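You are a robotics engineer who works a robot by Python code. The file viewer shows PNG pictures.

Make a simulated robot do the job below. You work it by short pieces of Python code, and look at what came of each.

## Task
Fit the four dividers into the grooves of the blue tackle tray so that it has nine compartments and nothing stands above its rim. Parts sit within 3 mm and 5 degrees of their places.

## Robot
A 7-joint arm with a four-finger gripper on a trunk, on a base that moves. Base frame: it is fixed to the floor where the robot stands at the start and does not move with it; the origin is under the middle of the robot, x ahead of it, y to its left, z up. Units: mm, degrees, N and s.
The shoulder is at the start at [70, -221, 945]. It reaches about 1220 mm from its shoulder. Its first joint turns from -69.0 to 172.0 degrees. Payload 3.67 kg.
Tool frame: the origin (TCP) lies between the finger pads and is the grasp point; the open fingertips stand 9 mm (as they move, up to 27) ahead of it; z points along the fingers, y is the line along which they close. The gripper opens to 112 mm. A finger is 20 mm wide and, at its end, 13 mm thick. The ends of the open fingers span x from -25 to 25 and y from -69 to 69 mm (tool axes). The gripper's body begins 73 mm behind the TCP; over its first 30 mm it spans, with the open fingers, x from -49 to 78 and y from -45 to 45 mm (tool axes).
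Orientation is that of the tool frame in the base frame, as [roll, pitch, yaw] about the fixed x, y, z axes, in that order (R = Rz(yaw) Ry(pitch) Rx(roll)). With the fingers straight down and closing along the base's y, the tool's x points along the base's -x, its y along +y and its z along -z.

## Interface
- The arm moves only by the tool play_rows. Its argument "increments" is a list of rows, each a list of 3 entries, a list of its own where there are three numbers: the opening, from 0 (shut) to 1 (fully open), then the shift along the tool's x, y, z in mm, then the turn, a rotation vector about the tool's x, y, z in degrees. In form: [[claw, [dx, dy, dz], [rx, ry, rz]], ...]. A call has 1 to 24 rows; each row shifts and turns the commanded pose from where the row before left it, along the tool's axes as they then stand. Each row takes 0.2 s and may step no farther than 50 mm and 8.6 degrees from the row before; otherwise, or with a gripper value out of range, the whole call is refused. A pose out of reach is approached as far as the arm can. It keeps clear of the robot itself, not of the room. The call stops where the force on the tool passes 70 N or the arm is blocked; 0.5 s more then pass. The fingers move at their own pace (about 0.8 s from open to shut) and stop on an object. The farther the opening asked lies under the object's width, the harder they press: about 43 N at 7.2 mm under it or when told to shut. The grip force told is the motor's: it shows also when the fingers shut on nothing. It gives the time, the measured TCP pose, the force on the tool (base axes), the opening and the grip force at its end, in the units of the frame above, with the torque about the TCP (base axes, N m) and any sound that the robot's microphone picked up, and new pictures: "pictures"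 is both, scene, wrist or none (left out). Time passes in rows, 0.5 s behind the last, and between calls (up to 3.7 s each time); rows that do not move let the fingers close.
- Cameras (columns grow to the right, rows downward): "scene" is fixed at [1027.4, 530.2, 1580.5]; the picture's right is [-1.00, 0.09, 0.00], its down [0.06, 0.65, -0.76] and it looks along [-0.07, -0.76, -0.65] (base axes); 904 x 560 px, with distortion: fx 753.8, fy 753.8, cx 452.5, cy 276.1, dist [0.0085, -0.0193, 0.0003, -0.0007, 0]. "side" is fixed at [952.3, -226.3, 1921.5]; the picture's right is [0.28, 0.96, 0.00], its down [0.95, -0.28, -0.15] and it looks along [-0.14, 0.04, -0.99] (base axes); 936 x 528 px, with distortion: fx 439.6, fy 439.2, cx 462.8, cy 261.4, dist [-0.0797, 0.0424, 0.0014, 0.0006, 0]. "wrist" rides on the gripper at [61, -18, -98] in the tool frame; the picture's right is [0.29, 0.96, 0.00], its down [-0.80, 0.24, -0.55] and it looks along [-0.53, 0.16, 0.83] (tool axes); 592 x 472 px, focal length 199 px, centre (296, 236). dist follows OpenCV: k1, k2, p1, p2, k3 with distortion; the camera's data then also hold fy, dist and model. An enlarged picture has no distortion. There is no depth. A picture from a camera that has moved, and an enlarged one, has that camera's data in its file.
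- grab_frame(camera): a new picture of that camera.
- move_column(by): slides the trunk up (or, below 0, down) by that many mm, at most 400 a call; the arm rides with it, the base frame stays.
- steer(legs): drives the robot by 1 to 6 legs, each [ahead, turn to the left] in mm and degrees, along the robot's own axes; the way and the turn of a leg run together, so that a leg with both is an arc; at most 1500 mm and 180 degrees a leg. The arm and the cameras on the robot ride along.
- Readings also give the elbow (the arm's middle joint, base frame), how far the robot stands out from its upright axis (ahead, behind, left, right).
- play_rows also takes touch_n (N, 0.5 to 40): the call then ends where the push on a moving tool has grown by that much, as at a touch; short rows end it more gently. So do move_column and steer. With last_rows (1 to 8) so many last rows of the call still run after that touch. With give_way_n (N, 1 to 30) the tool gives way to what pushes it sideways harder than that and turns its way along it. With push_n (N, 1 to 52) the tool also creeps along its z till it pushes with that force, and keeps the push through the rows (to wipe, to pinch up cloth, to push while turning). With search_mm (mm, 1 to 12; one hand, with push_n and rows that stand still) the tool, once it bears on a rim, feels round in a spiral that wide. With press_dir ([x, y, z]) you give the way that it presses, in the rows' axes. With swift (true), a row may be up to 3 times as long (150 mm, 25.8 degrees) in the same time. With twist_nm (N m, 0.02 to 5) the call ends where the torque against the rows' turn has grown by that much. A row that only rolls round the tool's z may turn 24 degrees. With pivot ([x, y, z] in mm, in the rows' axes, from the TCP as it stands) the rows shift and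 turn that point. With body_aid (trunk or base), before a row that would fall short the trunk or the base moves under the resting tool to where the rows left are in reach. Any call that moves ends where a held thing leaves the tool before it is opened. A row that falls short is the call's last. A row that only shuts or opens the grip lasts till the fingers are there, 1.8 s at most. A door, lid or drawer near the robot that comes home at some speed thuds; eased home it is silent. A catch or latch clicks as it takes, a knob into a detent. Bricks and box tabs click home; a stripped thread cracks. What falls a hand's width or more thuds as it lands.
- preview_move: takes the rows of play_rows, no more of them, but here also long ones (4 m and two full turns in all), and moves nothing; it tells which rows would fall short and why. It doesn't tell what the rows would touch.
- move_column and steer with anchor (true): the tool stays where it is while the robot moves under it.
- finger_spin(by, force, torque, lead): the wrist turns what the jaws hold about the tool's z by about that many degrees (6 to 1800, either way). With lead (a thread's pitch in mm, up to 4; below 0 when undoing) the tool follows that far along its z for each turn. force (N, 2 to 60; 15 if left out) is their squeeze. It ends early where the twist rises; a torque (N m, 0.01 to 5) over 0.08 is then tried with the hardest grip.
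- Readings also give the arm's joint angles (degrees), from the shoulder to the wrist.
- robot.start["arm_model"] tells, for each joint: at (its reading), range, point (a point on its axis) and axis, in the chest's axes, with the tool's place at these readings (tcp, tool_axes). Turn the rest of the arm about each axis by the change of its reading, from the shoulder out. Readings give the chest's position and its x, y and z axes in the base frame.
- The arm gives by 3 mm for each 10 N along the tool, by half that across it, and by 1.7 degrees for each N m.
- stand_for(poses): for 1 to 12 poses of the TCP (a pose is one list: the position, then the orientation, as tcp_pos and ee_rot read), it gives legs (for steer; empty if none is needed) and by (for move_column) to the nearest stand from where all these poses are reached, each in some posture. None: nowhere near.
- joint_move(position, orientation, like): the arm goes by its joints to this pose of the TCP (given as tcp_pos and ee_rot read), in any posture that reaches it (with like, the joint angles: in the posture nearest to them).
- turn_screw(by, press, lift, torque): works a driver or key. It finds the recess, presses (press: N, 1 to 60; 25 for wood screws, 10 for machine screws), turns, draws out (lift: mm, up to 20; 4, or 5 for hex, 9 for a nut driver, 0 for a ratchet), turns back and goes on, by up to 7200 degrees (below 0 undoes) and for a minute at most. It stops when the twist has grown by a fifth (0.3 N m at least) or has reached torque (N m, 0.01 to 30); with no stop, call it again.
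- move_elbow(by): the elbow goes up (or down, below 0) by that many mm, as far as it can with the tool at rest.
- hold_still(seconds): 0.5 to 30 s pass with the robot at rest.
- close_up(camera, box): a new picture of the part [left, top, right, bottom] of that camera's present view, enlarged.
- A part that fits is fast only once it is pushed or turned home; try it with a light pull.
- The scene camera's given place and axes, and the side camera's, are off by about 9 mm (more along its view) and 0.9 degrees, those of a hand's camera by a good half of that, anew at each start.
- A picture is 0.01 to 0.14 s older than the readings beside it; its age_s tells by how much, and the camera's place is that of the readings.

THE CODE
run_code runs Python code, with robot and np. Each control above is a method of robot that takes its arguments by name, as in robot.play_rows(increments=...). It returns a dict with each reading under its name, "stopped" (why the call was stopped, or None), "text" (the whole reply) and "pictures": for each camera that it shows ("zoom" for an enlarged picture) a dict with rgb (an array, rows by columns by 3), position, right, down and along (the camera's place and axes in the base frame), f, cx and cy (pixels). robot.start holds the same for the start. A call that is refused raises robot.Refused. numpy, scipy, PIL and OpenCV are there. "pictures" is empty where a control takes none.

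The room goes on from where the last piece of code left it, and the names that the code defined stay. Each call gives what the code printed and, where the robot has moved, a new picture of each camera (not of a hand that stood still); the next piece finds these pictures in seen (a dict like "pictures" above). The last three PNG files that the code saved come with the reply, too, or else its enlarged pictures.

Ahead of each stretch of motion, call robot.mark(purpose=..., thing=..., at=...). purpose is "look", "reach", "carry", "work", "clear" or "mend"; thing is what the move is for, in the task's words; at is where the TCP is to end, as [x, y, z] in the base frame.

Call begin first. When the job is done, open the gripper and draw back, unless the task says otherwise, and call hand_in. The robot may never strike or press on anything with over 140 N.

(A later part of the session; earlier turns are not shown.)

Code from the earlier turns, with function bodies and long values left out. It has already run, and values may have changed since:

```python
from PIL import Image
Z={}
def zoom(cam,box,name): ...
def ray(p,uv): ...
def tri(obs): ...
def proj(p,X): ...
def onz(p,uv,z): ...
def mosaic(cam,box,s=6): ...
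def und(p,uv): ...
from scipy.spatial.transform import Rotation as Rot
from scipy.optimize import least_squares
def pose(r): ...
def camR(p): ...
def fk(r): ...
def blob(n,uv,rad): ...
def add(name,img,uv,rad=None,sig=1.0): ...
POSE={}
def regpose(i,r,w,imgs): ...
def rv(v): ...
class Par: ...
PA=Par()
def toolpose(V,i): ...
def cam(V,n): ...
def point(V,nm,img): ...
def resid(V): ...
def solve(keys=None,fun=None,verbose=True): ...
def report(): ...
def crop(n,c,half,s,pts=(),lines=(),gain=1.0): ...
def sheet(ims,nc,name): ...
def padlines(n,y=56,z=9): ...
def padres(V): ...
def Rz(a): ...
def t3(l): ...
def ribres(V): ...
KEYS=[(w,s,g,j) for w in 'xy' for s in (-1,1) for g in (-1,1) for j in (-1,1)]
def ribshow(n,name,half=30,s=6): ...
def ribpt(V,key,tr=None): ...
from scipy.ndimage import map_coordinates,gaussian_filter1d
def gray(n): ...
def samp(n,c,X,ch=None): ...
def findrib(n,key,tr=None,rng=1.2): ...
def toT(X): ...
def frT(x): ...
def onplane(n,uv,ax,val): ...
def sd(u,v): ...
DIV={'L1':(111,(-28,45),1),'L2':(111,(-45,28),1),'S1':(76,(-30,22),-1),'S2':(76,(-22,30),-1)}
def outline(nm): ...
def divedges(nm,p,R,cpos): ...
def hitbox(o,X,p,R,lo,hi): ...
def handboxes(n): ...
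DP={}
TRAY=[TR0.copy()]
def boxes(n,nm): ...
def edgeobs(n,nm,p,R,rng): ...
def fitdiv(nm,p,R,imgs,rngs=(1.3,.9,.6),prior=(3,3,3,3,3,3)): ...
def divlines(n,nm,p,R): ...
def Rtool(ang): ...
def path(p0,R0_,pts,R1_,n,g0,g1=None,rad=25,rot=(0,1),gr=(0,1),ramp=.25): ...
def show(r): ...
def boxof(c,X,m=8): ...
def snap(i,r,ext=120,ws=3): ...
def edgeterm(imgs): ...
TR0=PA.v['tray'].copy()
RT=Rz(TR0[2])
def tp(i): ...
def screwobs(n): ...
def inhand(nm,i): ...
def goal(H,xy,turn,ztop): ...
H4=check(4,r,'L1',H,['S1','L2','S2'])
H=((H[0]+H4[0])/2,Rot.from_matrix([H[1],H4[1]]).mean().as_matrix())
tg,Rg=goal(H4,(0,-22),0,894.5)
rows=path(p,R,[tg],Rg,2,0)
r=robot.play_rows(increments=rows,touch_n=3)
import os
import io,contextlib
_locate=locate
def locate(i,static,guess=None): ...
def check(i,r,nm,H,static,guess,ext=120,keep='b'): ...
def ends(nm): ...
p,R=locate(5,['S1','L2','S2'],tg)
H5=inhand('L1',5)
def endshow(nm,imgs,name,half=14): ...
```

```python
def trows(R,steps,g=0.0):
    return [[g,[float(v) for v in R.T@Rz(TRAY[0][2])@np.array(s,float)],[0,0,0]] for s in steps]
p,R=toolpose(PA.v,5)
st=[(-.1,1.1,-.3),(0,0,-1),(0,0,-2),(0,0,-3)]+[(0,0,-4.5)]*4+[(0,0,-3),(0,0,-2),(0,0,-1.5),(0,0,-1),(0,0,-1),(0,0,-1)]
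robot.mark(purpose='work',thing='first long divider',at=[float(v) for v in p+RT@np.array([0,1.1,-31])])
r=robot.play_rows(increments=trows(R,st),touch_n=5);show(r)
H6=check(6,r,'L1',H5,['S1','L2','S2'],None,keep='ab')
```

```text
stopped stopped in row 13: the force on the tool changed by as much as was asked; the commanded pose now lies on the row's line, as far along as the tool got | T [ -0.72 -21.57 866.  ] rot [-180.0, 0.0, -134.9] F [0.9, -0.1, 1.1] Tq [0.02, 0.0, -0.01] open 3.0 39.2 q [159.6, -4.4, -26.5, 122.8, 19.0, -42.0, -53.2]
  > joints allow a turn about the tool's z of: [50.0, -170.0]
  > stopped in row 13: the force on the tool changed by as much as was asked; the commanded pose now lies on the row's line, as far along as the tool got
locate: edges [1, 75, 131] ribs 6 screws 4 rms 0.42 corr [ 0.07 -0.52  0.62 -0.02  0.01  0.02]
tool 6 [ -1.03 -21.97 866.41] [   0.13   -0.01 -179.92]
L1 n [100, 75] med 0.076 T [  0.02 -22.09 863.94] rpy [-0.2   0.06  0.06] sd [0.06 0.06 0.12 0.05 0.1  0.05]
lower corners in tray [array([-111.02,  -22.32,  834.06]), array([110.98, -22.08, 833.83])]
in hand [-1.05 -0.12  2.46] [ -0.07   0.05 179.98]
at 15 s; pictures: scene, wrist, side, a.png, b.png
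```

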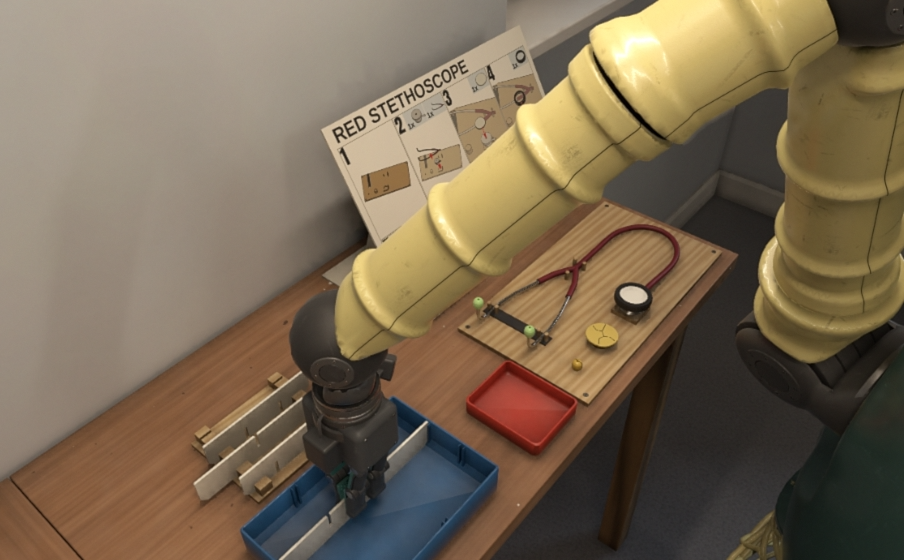

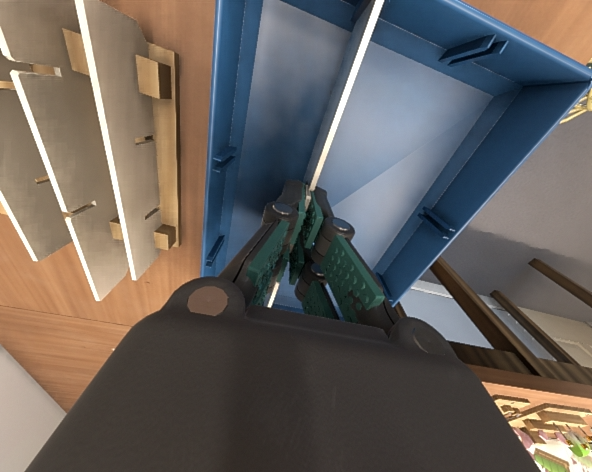

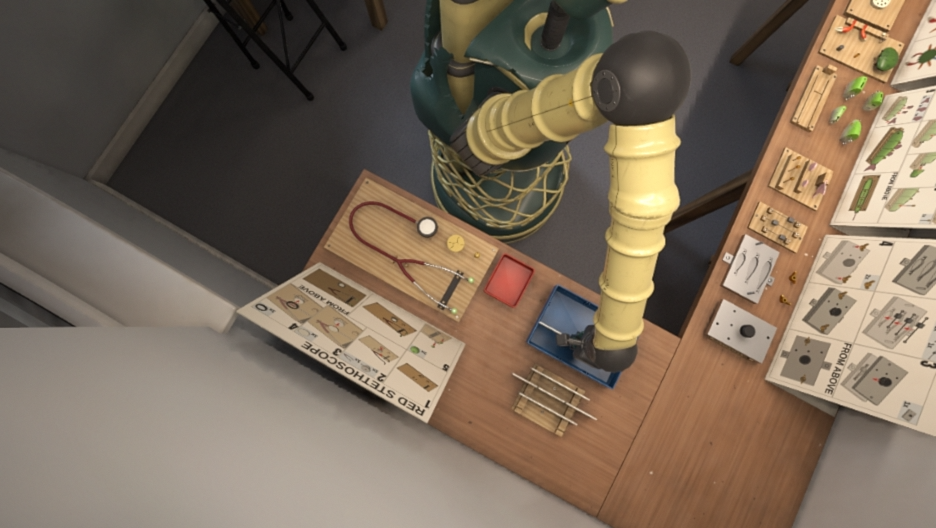

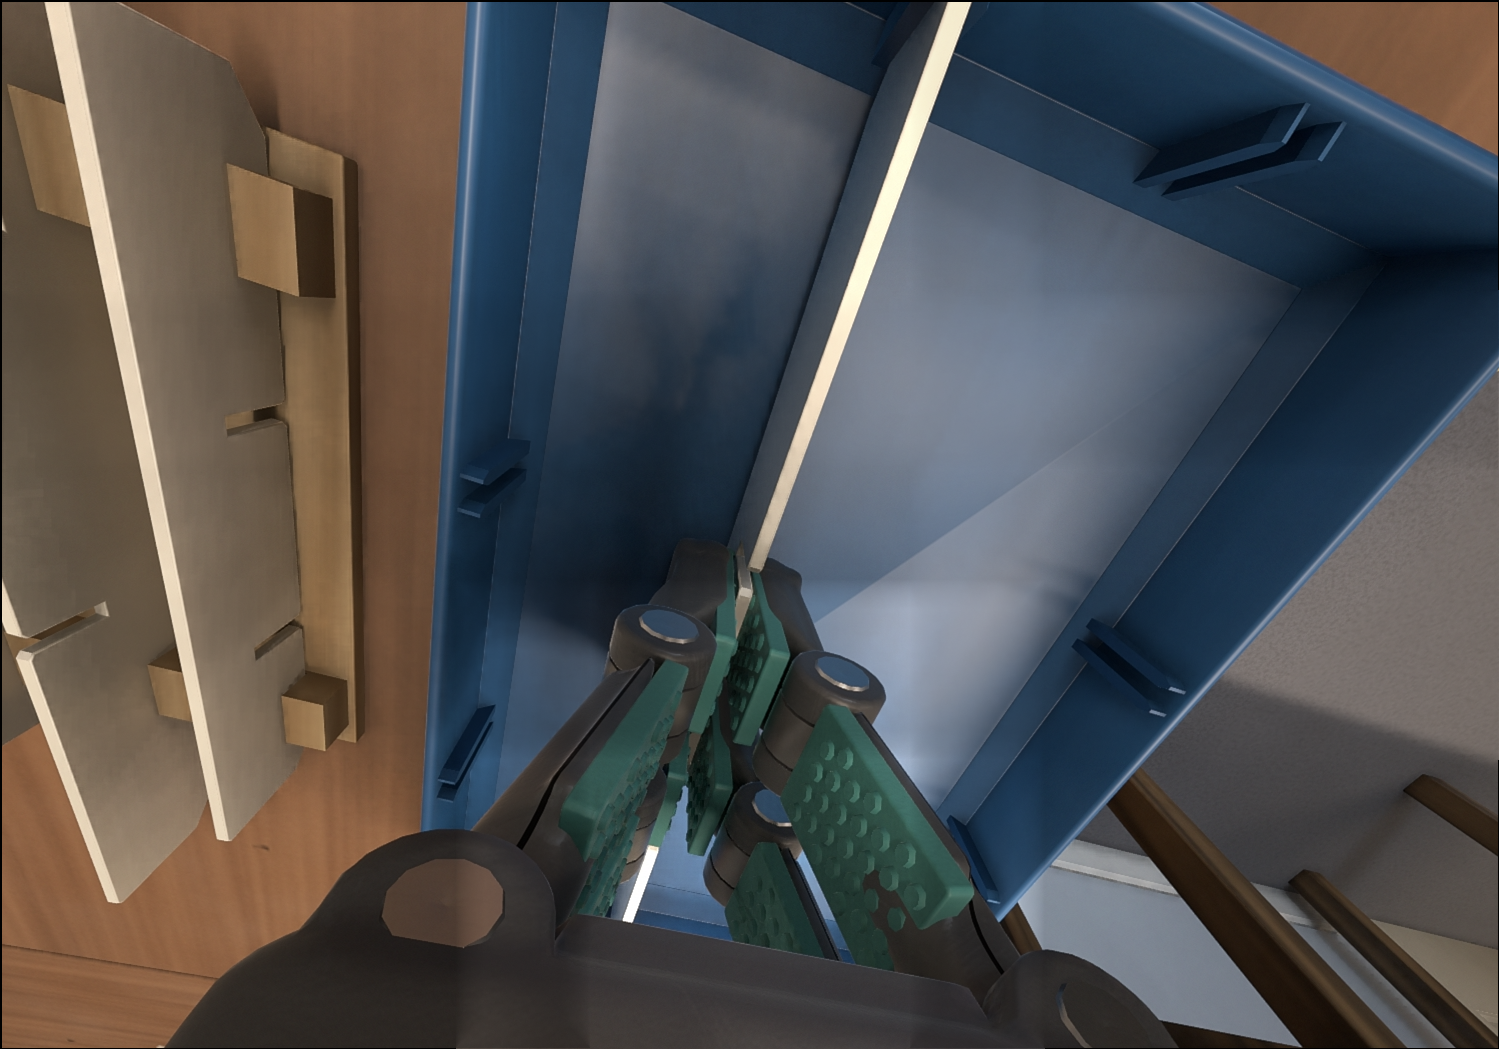

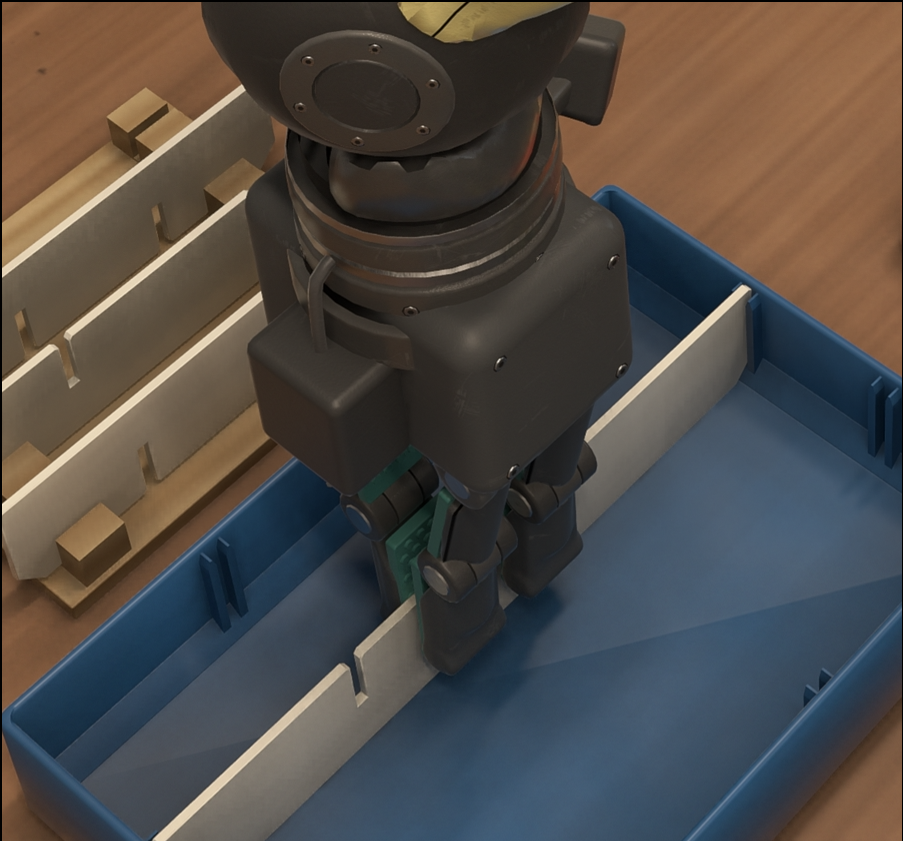

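```python
def profile(n,A,B,dirv,s):
    c=cam(PA.v,n);t=np.linspace(0,1,40);X=frT(np.array(A)+t[:,None]*(np.array(B)-np.array(A)))[:,None]+s[None,:,None]*(RT@np.array(dirv,float))
    return np.stack([samp(n,c,X,ch).mean(0) for ch in range(3)],-1),toT(c['position'])
s=np.arange(-4,4,.02)
print('floor edge on -x side')
rows_=[]
for n in ['S0','W1','W4','W6']:
    pr,cp=profile(n,(-105,42,825.8),(-105,60,825.8),(1,0,0),s);g=np.linalg.norm(gaussian_filter1d(pr,8,axis=0,order=1),axis=1)*(abs(s)<2);x=-105+s[g.argmax()]
    sl=(cp[0]-x)/(cp[2]-825.8);rows_.append((x,sl));print(n,round(x,2),round(sl,2))
a=np.array(rows_);co=np.polyfit(a[:,1],a[:,0],1);print('x',co[1],'z',825.8-co[0])
print('rim silhouettes, -y wall and -x wall')
for n,A,B,d in [('S0',(-90,-79,864),(-50,-79,864),(0,1,0)),('W4',(-90,-79,864),(-50,-79,864),(0,1,0)),('W6',(-60,-79,864),(-40,-79,864),(0,1,0)),('W1',(-90,-79,864),(-50,-79,864),(0,1,0)),('W2',(-15,-79,864),(25,-79,864),(0,1,0)),('W3',(-15,-79,864),(25,-79,864),(0,1,0)),('S0',(0,79,864),(20,79,864),(0,1,0))]:
    pr,cp=profile(n,A,B,d,s);g=np.linalg.norm(gaussian_filter1d(pr,6,axis=0,order=1),axis=1)
    pk=[i for i in range(1,len(s)-1) if g[i]>g[i-1] and g[i]>=g[i+1] and g[i]>.25*g.max()]
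    print(n,'slope',round((cp[1]-A[1])/(cp[2]-864),2),[(round(A[1]+s[i],2),round(float(g[i]),1)) for i in pk])
Z['S6z']=mosaic('scene',[370,395,520,488],6);Image.fromarray(crop('S6z',(330,260),(200,160),3,gain=1.4)).save('a.png')
```

```text
floor edge on -x side
S0 -105.08 0.54
W1 -105.1 0.05
W4 -105.14 0.22
W6 -105.18 0.26
x -105.14147732172752 z 825.7383599544623
rim silhouettes, -y wall and -x wall
S0 slope 0.61 [(np.float64(-79.16), 2.5), (np.float64(-78.16), 2.3), (np.float64(-77.62), 2.2), (np.float64(-76.78), 1.1)]
W4 slope 0.27 [(np.float64(-79.62), 2.8), (np.float64(-78.4), 3.7), (np.float64(-77.94), 3.1)]
W6 slope 0.34 [(np.float64(-79.56), 2.7), (np.float64(-78.4), 2.5), (np.float64(-77.72), 2.2)]
W1 slope 0.12 [(np.float64(-79.76), 1.4), (np.float64(-78.58), 2.8), (np.float64(-77.86), 2.3)]
W2 slope -1.11 [(np.float64(-79.44), 3.1), (np.float64(-78.64), 2.4)]
W3 slope -1.51 [(np.float64(-79.58), 2.5), (np.float64(-78.78), 2.2)]
S0 slope 0.39 [(np.float64(77.7), 1.1), (np.float64(78.3), 3.2), (np.float64(78.78), 2.8), (np.float64(79.66), 1.4)]
at 15 s; pictures: a.png
```

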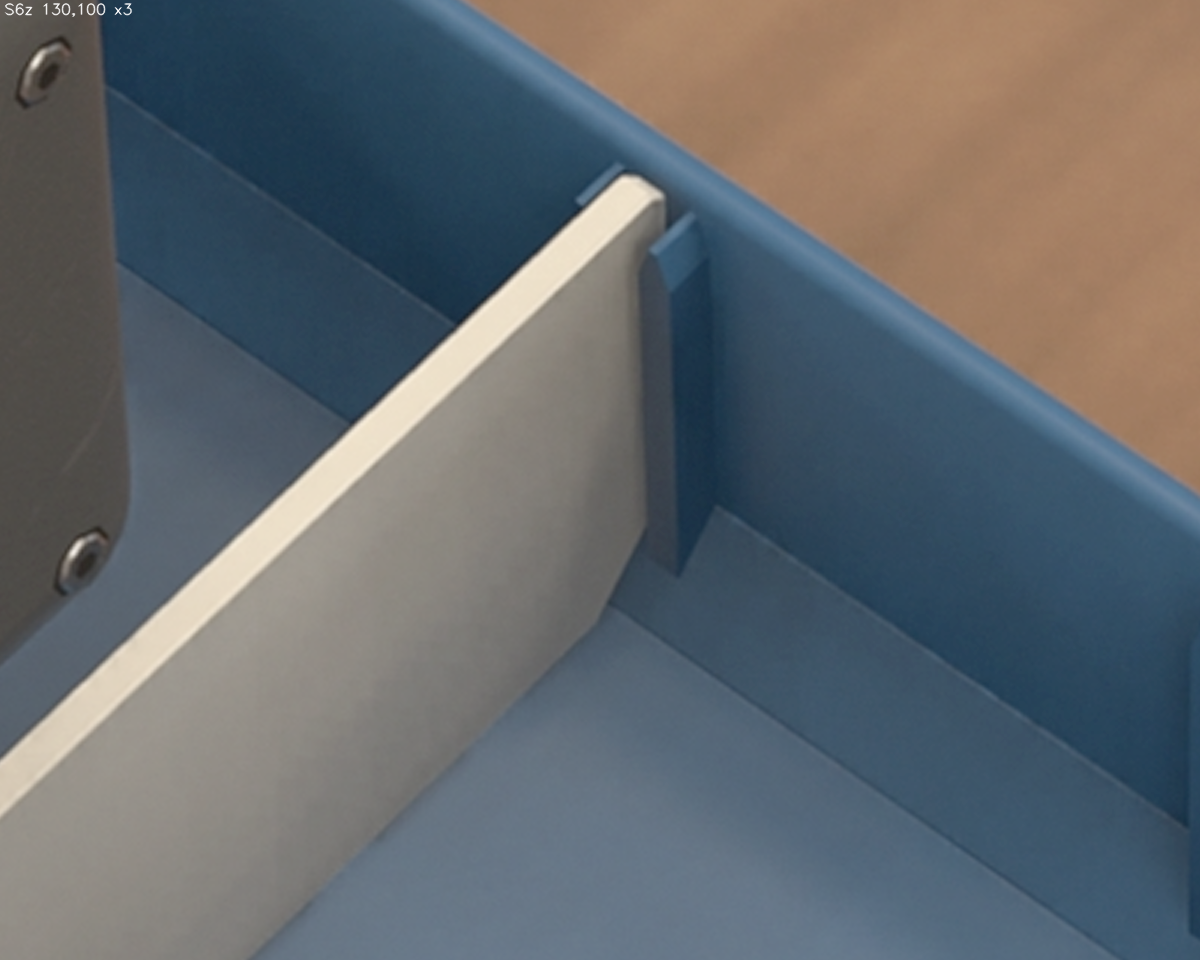

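```python
p,R=toolpose(PA.v,6)
def longrows(p,R,wps):
    rows=[]
    for q,turn in wps:
        q=frT(q);rows.append([0.1,[float(v) for v in R.T@(q-p)],[0,0,float(-turn)]]);p=q;R=R@rv([0,0,-turn])
    return rows
W=[((0,-22,910),0),((0,-159,910),0),((0,-159,868),0),((0,-159,935),0),((0,-60,935),-90),((0,30,935),-90),((0,30,866),0),
((0,30,910),0),((-22,-127,910),0),((-22,-127,868),0),((-22,-127,935),0),((-28,-22,935),90),((-28,-22,866),0),((-28,-22,910),0),
((22,-191,910),90),((22,-191,868),0),((22,-191,935),0),((45,-22,935),-90),((45,-22,866),0),((45,-22,1000),0)]
print(robot.preview_move(increments=longrows(p,R,W))['text'])
```

```text
every row is in reach
at 15 s; pictures: scene, wrist, side
```

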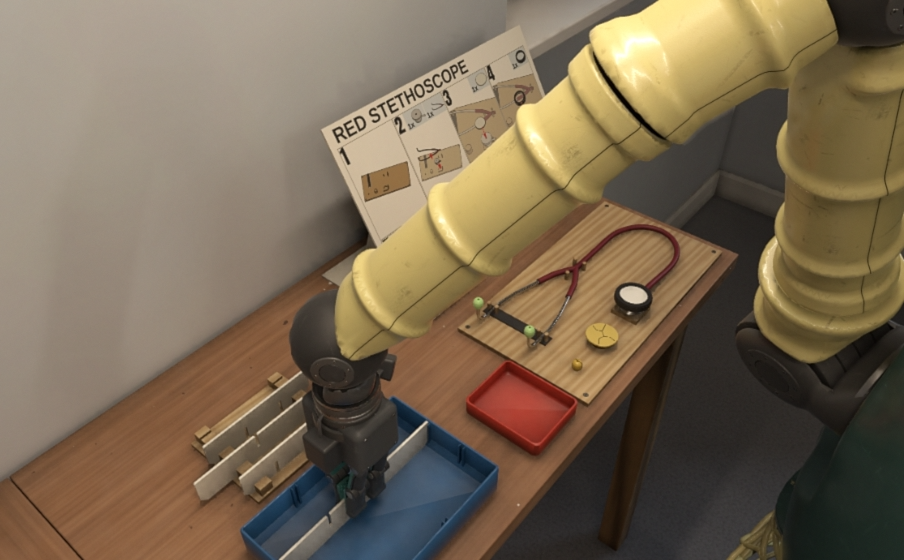

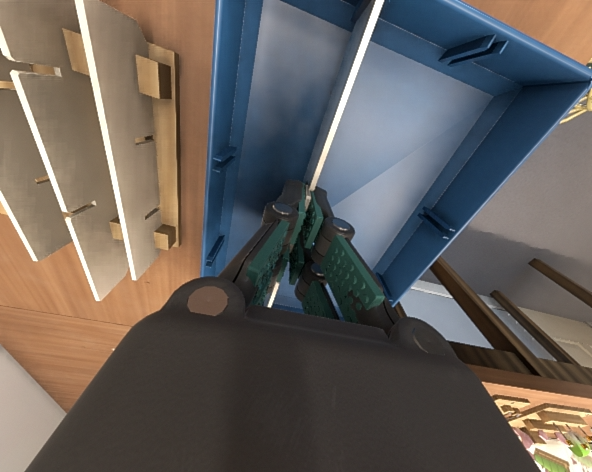

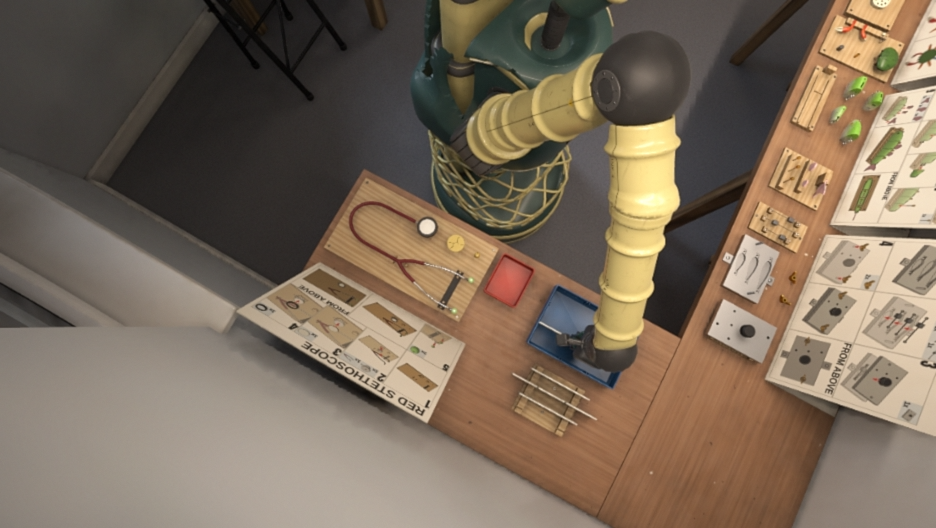

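```python
p,R=toolpose(PA.v,6)
robot.mark(purpose='clear',thing='first long divider',at=[float(v) for v in p])
r=robot.play_rows(increments=[[0.16,[0,0,0],[0,0,0]]]);show(r)
if r['opening']>15 and not r['stopped']:
    tg=frT([-0.1,-158.86,868])
    rows=path(p,R,[np.r_[p[:2],915],np.r_[tg[:2],915],tg],R,13,0.16,rad=22,ramp=.3)
    robot.mark(purpose='reach',thing='second long divider',at=[float(v) for v in tg])
    r=robot.play_rows(increments=rows);show(r)
    snap(7,r);p,R=locate(7,['S1','L2','S2'],tg);os.remove('c.png');os.remove('a.png')
```

```text
stopped None | T [ -0.65 -21.93 865.6 ] rot [-180.0, 0.0, -134.9] F [0.9, 0.0, 1.0] Tq [0.0, 0.01, 0.01] open 17.9 0.0 q [159.6, -4.3, -26.5, 122.8, 19.0, -41.9, -53.2]
  > mean force: [-0.03, 0.49, 0.61]
  > joints allow a turn about the tool's z of: [50.0, -170.0]
rows 13 max step 23.7 0.0
stopped None | T [  -1.05 -158.75  867.2 ] rot [-180.0, 0.0, -134.9] F [0.3, 0.3, 0.0] Tq [-0.01, 0.03, 0.0] open 17.9 0.1 q [154.4, 5.5, -34.1, 110.5, 13.7, -45.9, -57.7]
  > joints allow a turn about the tool's z of: [220.0, -160.0]
locate: edges [83, 74, 68] ribs 2 screws 4 rms 0.36 corr [ 0.06 -0.72  0.18  0.02 -0.01  0.01]
tool 7 [  -0.82 -158.99  867.35] [   0.1    -0.   -179.93]
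at 19 s; pictures: scene, wrist, side, b.png
```

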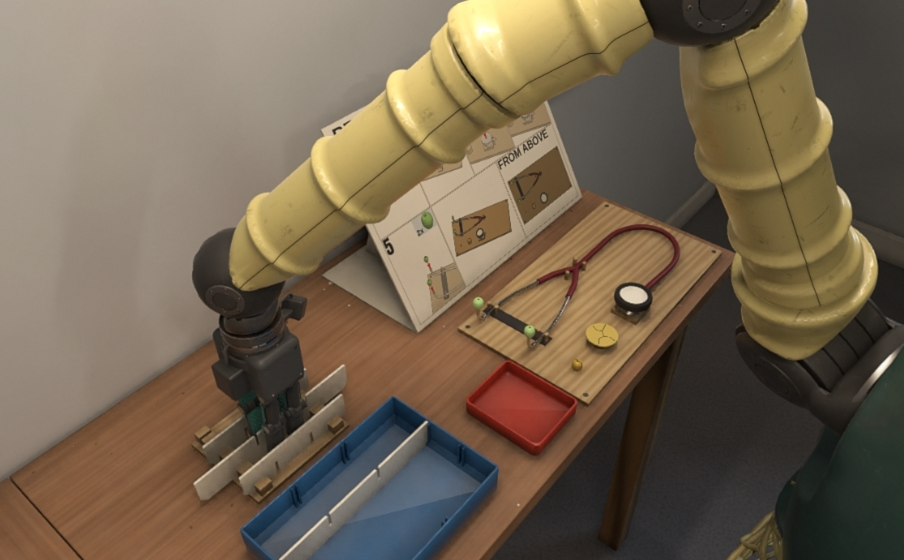

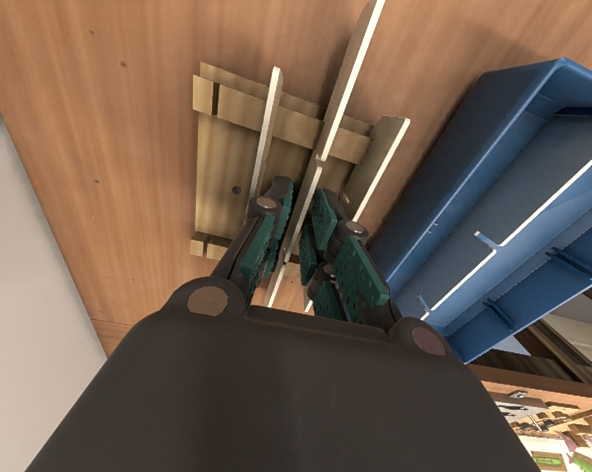

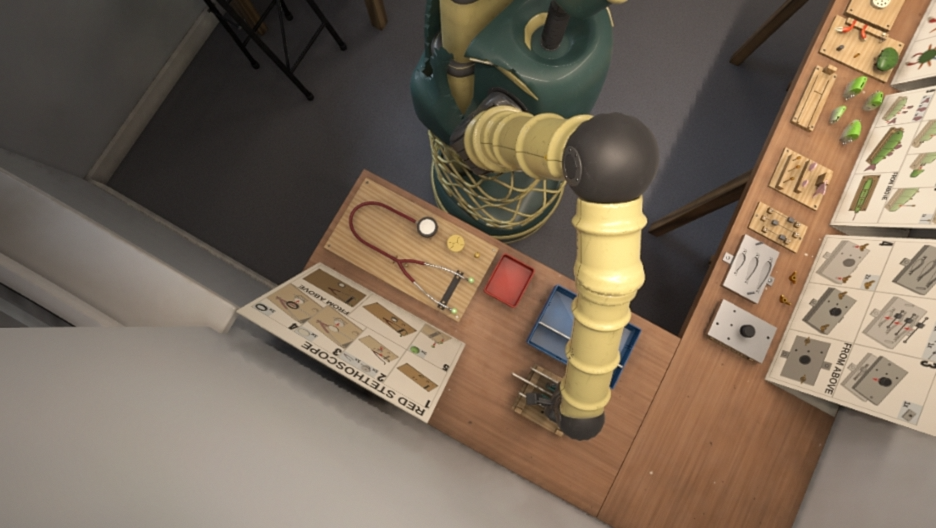

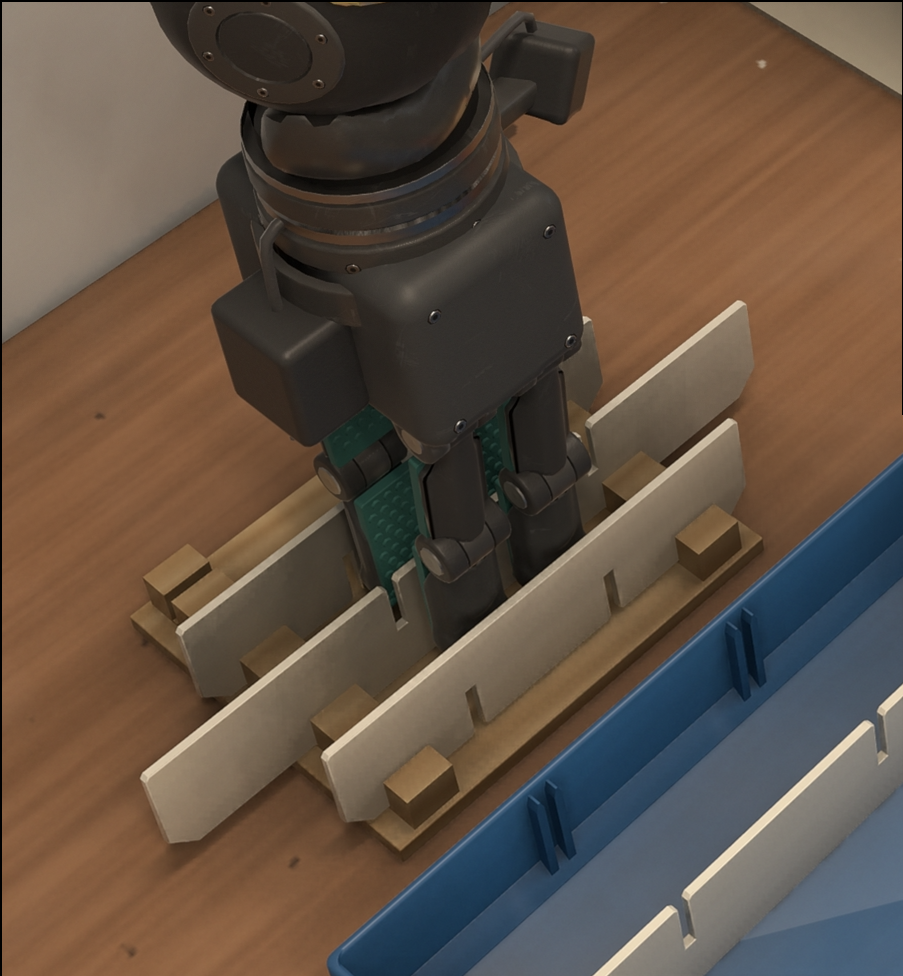

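```python
def fittray(imgs):
    t=TRAY[0].copy()
    for rng in (2.0,1.0):
        O=[]
        for n in imgs:
            c=cam(PA.v,n)
            for k in KEYS:
                X=ribpt(PA.v,k,t)
                if (X-c['position'])@c['along']<20 or any(hitbox(c['position'],X,*b) for b in handboxes(n)): continue
                uv,q,d=findrib(n,k,t,rng)
                if q>.75: O.append((c,k,uv,c['f']/((X-c['position'])@c['along'])))
        s=least_squares(lambda x:np.concatenate([(proj(c,ribpt(PA.v,k,t+x))-uv)/sc/.1 for c,k,uv,sc in O]+[x/2]),np.zeros(3),loss='soft_l1');t=t+s.x
    print('tray',len(O),'shift',toT([t[0],t[1],0])[:2],round(t[2]-TR0[2],3),'rms',round(float(np.sqrt(np.mean(s.fun**2)))*.1,2));return t
Z['S7t']=mosaic('scene',[235,390,505,560],5);TRAY[0]=fittray(['S7t']);DP['L1']=fitdiv('L1',*DP['L1'],['S7t','W7'])
p,R=toolpose(PA.v,7)
r=robot.play_rows(increments=[[0.0,[0,0,0],[0,0,0]]]);show(r)
h=R.T@(DP['L2'][0]-p);H=(np.array([h[0],-.13,h[2]]),np.diag([-1.,1,-1]))
tg,Rg=goal(H,(0,30),180,912);up=p+[0,0,55]
rows1=path(p,R,[up],R,4,0,ramp=.4)
rows2=path(up,R,[(up+tg)/2+[0,0,14],tg],(-180,TRAY[0][2]),24,0,rad=90,rot=(0,1,.12),ramp=.3)
if 2<r['opening']<4:
    robot.mark(purpose='carry',thing='second long divider',at=[float(v) for v in tg])
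    r=robot.play_rows(increments=rows1);show(r)
    pv=robot.preview_move(increments=rows2)['text'];print(pv)
    if not r['stopped'] and 'every row is in reach' in pv:
        r=robot.play_rows(increments=rows2);show(r)
        H8=check(8,r,'L2',H,['S1','L1','S2'],tg,keep='ab')
```

```text
tray 4 shift [-0.11 -0.08] 0.037 rms 0.03
L1 n [177, 115] med 0.068 T [ -0.04 -22.26 863.61] rpy [-0.51 -0.05  0.11] sd [0.02 0.02 0.02 0.05 0.03 0.02]
stopped None | T [  -0.91 -158.89  866.8 ] rot [179.9, 0.0, -134.9] F [0.0, 0.5, 0.2] Tq [0.05, -0.02, -0.04] open 2.8 39.2 q [154.4, 5.5, -34.0, 110.5, 13.7, -45.9, -57.7]
  > mean force: [-0.36, 0.38, 0.43]
  > joints allow a turn about the tool's z of: [220.0, -160.0]
rows 4 max step 20.3 0.0
rows 24 max step 11.3 8.52
stopped None | T [  -1.12 -161.08  921.3 ] rot [-180.0, 0.0, -134.9] F [-0.2, 0.6, -0.2] Tq [-0.01, 0.02, 0.0] open 2.8 39.5 q [157.7, 3.8, -35.1, 108.3, 12.3, -51.6, -56.7]
  > joints allow a turn about the tool's z of: [150.0, -150.0]
every row is in reach
stopped None | T [  1.35  29.27 914.6 ] rot [-179.9, 0.0, 45.2] F [0.7, -0.4, -0.1] Tq [0.01, -0.01, 0.05] open 2.8 39.9 q [162.9, -14.5, -27.5, 124.1, 27.1, -49.9, 123.0]
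  > joints allow a turn about the tool's z of: [0.0, -320.0]
locate: edges [127, 94, 132] ribs 9 screws 4 rms 0.37 corr [ 1.1  -0.19  0.76  0.04 -0.05 -0.01]
tool 8 [  0.88  29.12 915.36] [ 0.15 -0.1   0.17]
L2 n [113, 80] med 0.066 T [  0.15  29.52 913.03] rpy [   0.67    0.05 -179.82] sd [0.06 0.05 0.11 0.05 0.05 0.02]
lower corners in tray [array([111.3 ,  29.53, 883.13]), array([-110.7 ,   28.98,  882.93])]
in hand [-0.73 -0.4   2.33] [   0.81   -0.05 -179.99]
at 25 s; pictures: scene, wrist, side, a.png, b.png
```

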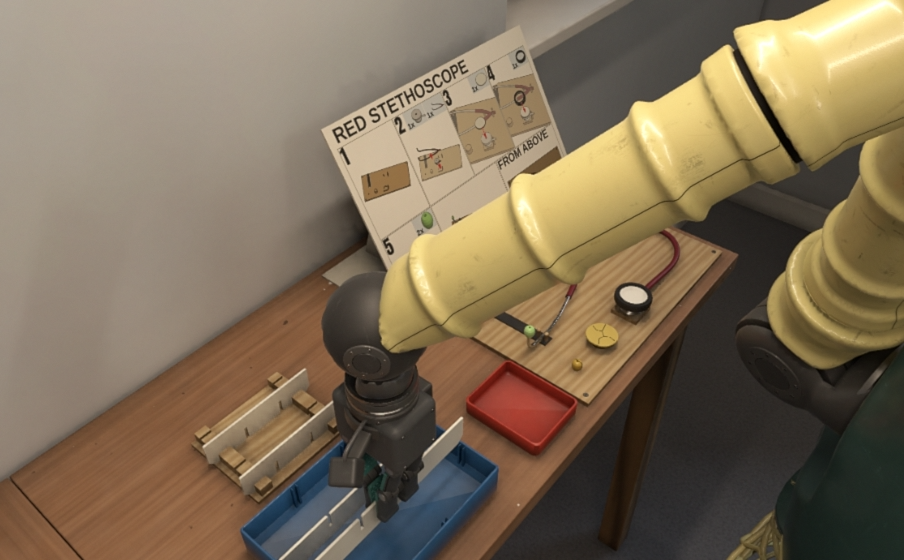

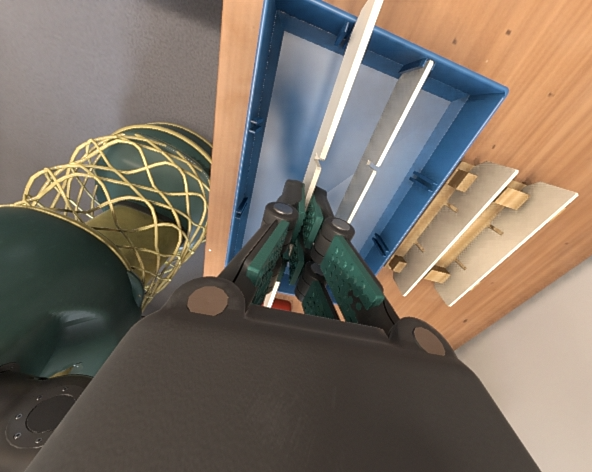

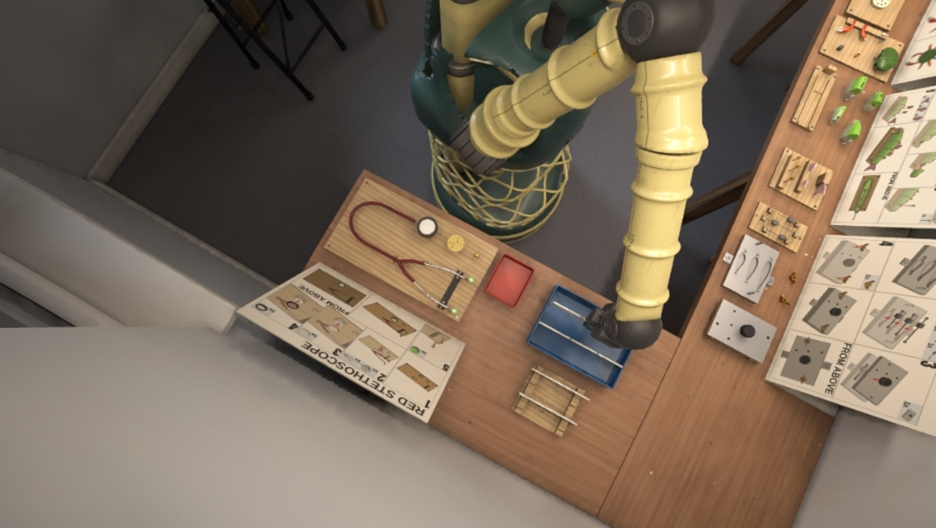

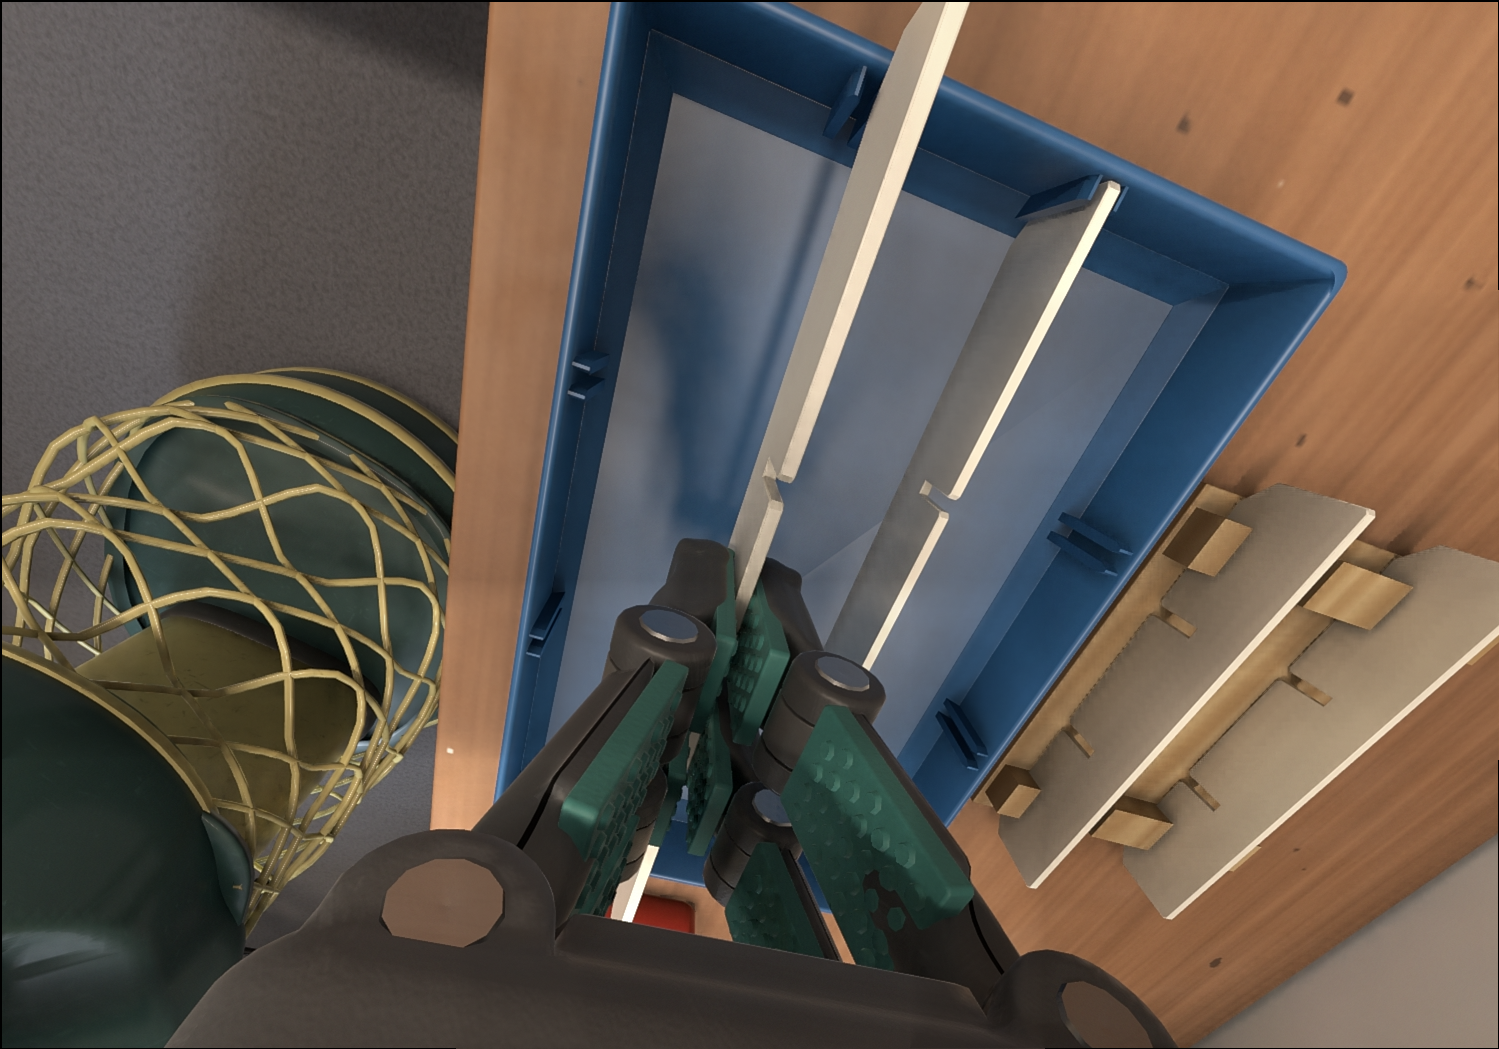

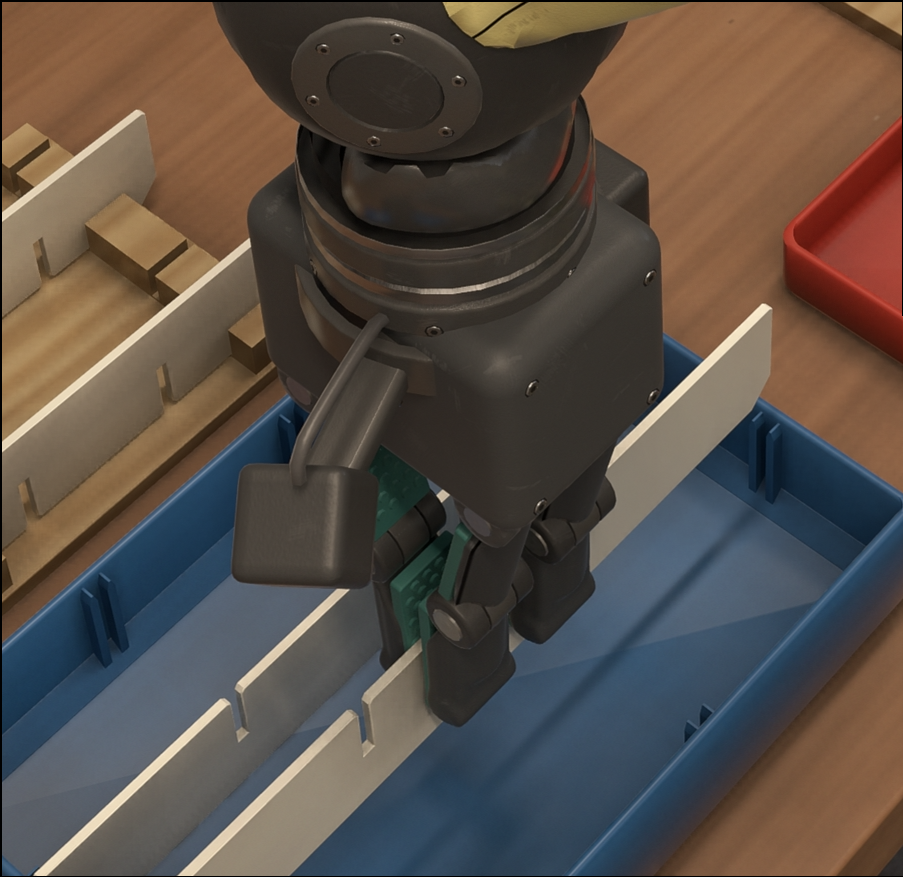

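```python
def lower(i,nm,xy,turn,ztop,n,zref=-30):
    p,R=toolpose(PA.v,i);t=TRAY[0];pd,Rd=DP[nm];dyaw=(t[2]+turn-np.degrees(np.arctan2(Rd[1,0],Rd[0,0]))+180)%360-180
    ref=pd+Rd@np.array([0,0,zref]);want=Rz(t[2])@np.array([xy[0],xy[1],ztop+zref])+[t[0],t[1],0]
    tg=want-Rz(dyaw)@(ref-p);print('shift',(tg-p)@Rz(t[2]),'yaw',round(dyaw,2))
    return path(p,R,[tg],Rz(dyaw)@R,n,0),tg
rows,tg=lower(8,'L2',(0,30),180,895.3,4)
robot.mark(purpose='carry',thing='second long divider',at=[float(v) for v in tg])
r=robot.play_rows(increments=rows,touch_n=3);show(r)
H9=check(9,r,'L2',H8,['S1','L1','S2'],tg,keep='');endshow('L2',['S9','W9','T9'],'a.png')
```

```text
shift [ -0.3    0.74 -17.73] yaw -0.14
rows 4 max step 5.9 0.05
stopped stopped in row 4: the force on the tool changed by as much as was asked; the commanded pose now lies on the row's line, as far along as the tool got | T [ -0.77  30.4  897.6 ] rot [-179.9, 0.0, 44.8] F [-0.1, -1.0, -0.7] Tq [0.0, -0.03, 0.02] open 2.8 39.6 q [161.8, -14.0, -27.1, 125.1, 28.1, -47.9, 122.8]
  > joints allow a turn about the tool's z of: [0.0, -330.0]
  > stopped in row 4: the force on the tool changed by as much as was asked; the commanded pose now lies on the row's line, as far along as the tool got
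locate: edges [104, 90, 131] ribs 10 screws 4 rms 0.4 corr [ 0.77  0.68 -0.31  0.1  -0.03 -0.02]
tool 9 [ -0.19  30.3  897.93] [ 0.21 -0.05 -0.27]
L2 n [103, 81] med 0.045 T [ -0.95  30.72 895.62] rpy [  0.57   0.02 179.73] sd [0.06 0.05 0.12 0.05 0.06 0.02]
lower corners in tray [array([110.19,  29.9 , 865.66]), array([-111.81,   31.11,  865.59])]
in hand [-0.76 -0.41  2.31] [  0.78  -0.03 179.99]
at 27 s; pictures: scene, wrist, side, a.png
```

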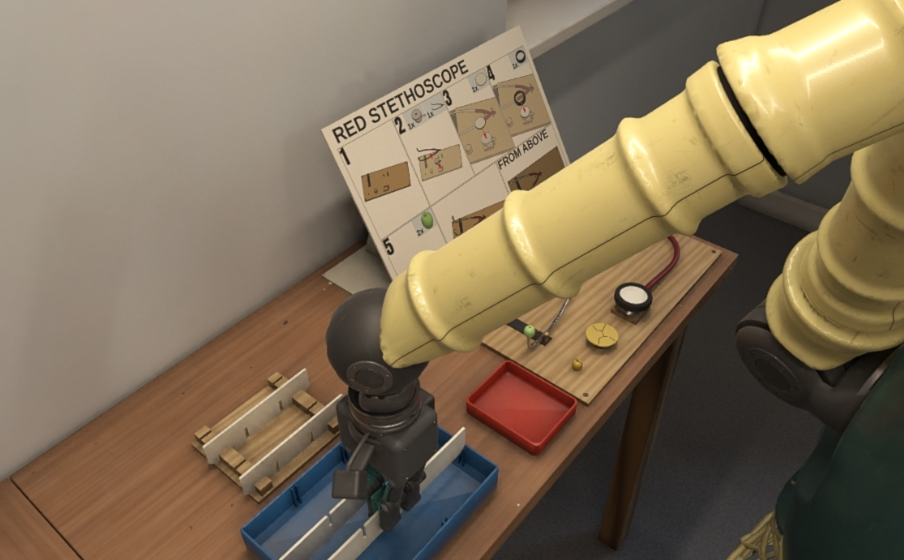

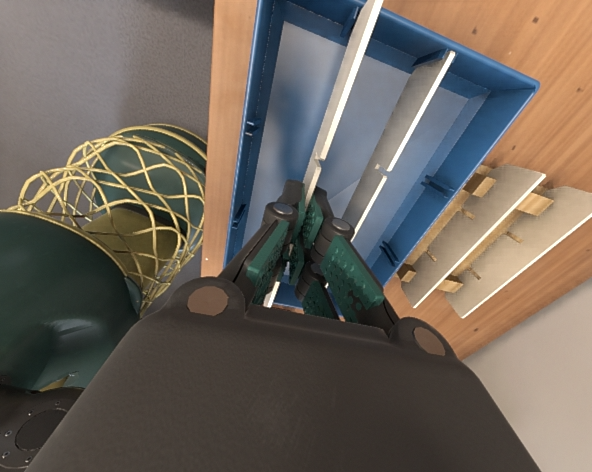

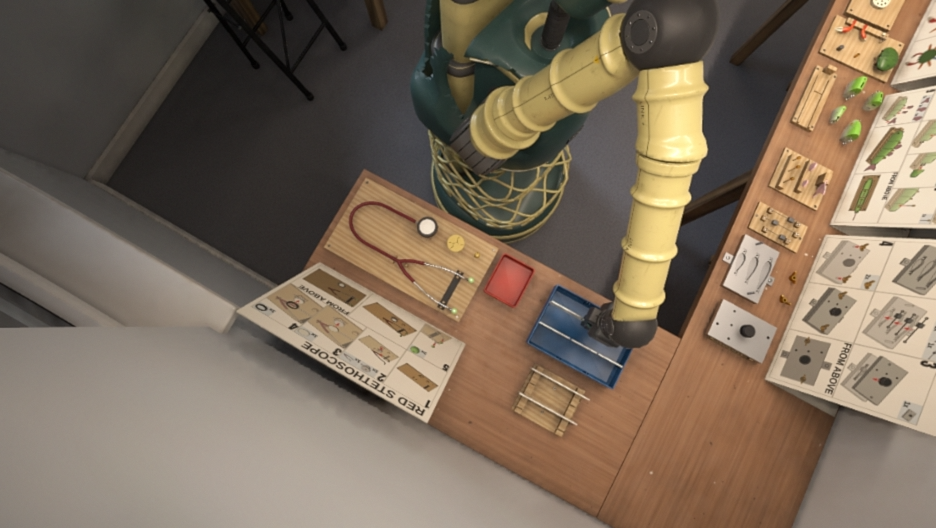

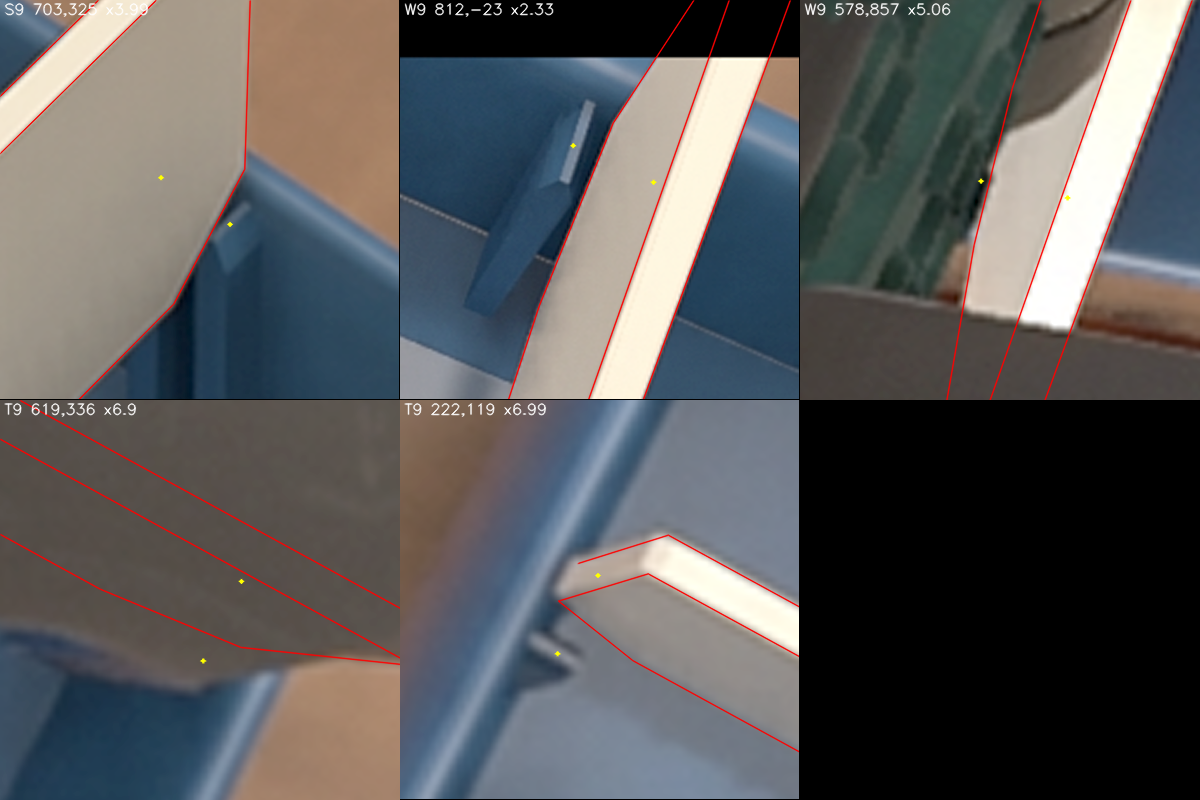

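```python
rows,tg=lower(9,'L2',(0,30),180,895.7,1)
p,R=toolpose(PA.v,9)
st=[(0,0,-.5),(0,0,-1.5),(0,0,-2),(0,0,-3)]+[(0,0,-4.5)]*4+[(0,0,-3),(0,0,-2),(0,0,-1.5),(0,0,-1),(0,0,-1),(0,0,-1)]
robot.mark(purpose='work',thing='second long divider',at=[float(v) for v in tg+[0,0,-32]])
r=robot.play_rows(increments=rows+trows(R,st),touch_n=5);show(r)
H10=check(10,r,'L2',H9,['S1','L1','S2'],None,keep='ab')
```

```text
shift [ 0.81 -0.5   0.07] yaw 0.31
rows 1 max step 1.0 0.31
stopped stopped in row 15: the force on the tool changed by as much as was asked; the commanded pose now lies on the row's line, as far along as the tool got | T [ -0.07  29.41 865.7 ] rot [-179.8, 0.1, 45.1] F [0.4, -0.8, 0.8] Tq [-0.01, 0.0, 0.0] open 2.8 39.3 q [159.4, -12.7, -26.1, 126.2, 29.5, -44.0, 121.4]
  > joints allow a turn about the tool's z of: [10.0, -360.0]
  > stopped in row 15: the force on the tool changed by as much as was asked; the commanded pose now lies on the row's line, as far along as the tool got
locate: edges [60, 86, 88] ribs 8 screws 3 rms 0.41 corr [ 1.14  0.84  0.48  0.09 -0.02  0.05]
tool 10 [  0.63  29.65 866.14] [0.26 0.02 0.17]
L2 n [53, 72] med 0.074 T [ -0.28  29.87 863.23] rpy [   0.34   -0.01 -179.81] sd [0.07 0.1  0.25 0.08 0.17 0.07]
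lower corners in tray [array([110.84,  30.06, 833.22]), array([-111.16,   29.48,  833.24])]
in hand [-0.91 -0.21  2.91] [   0.6     0.01 -179.98]
at 31 s; pictures: scene, wrist, side, a.png, b.png
```

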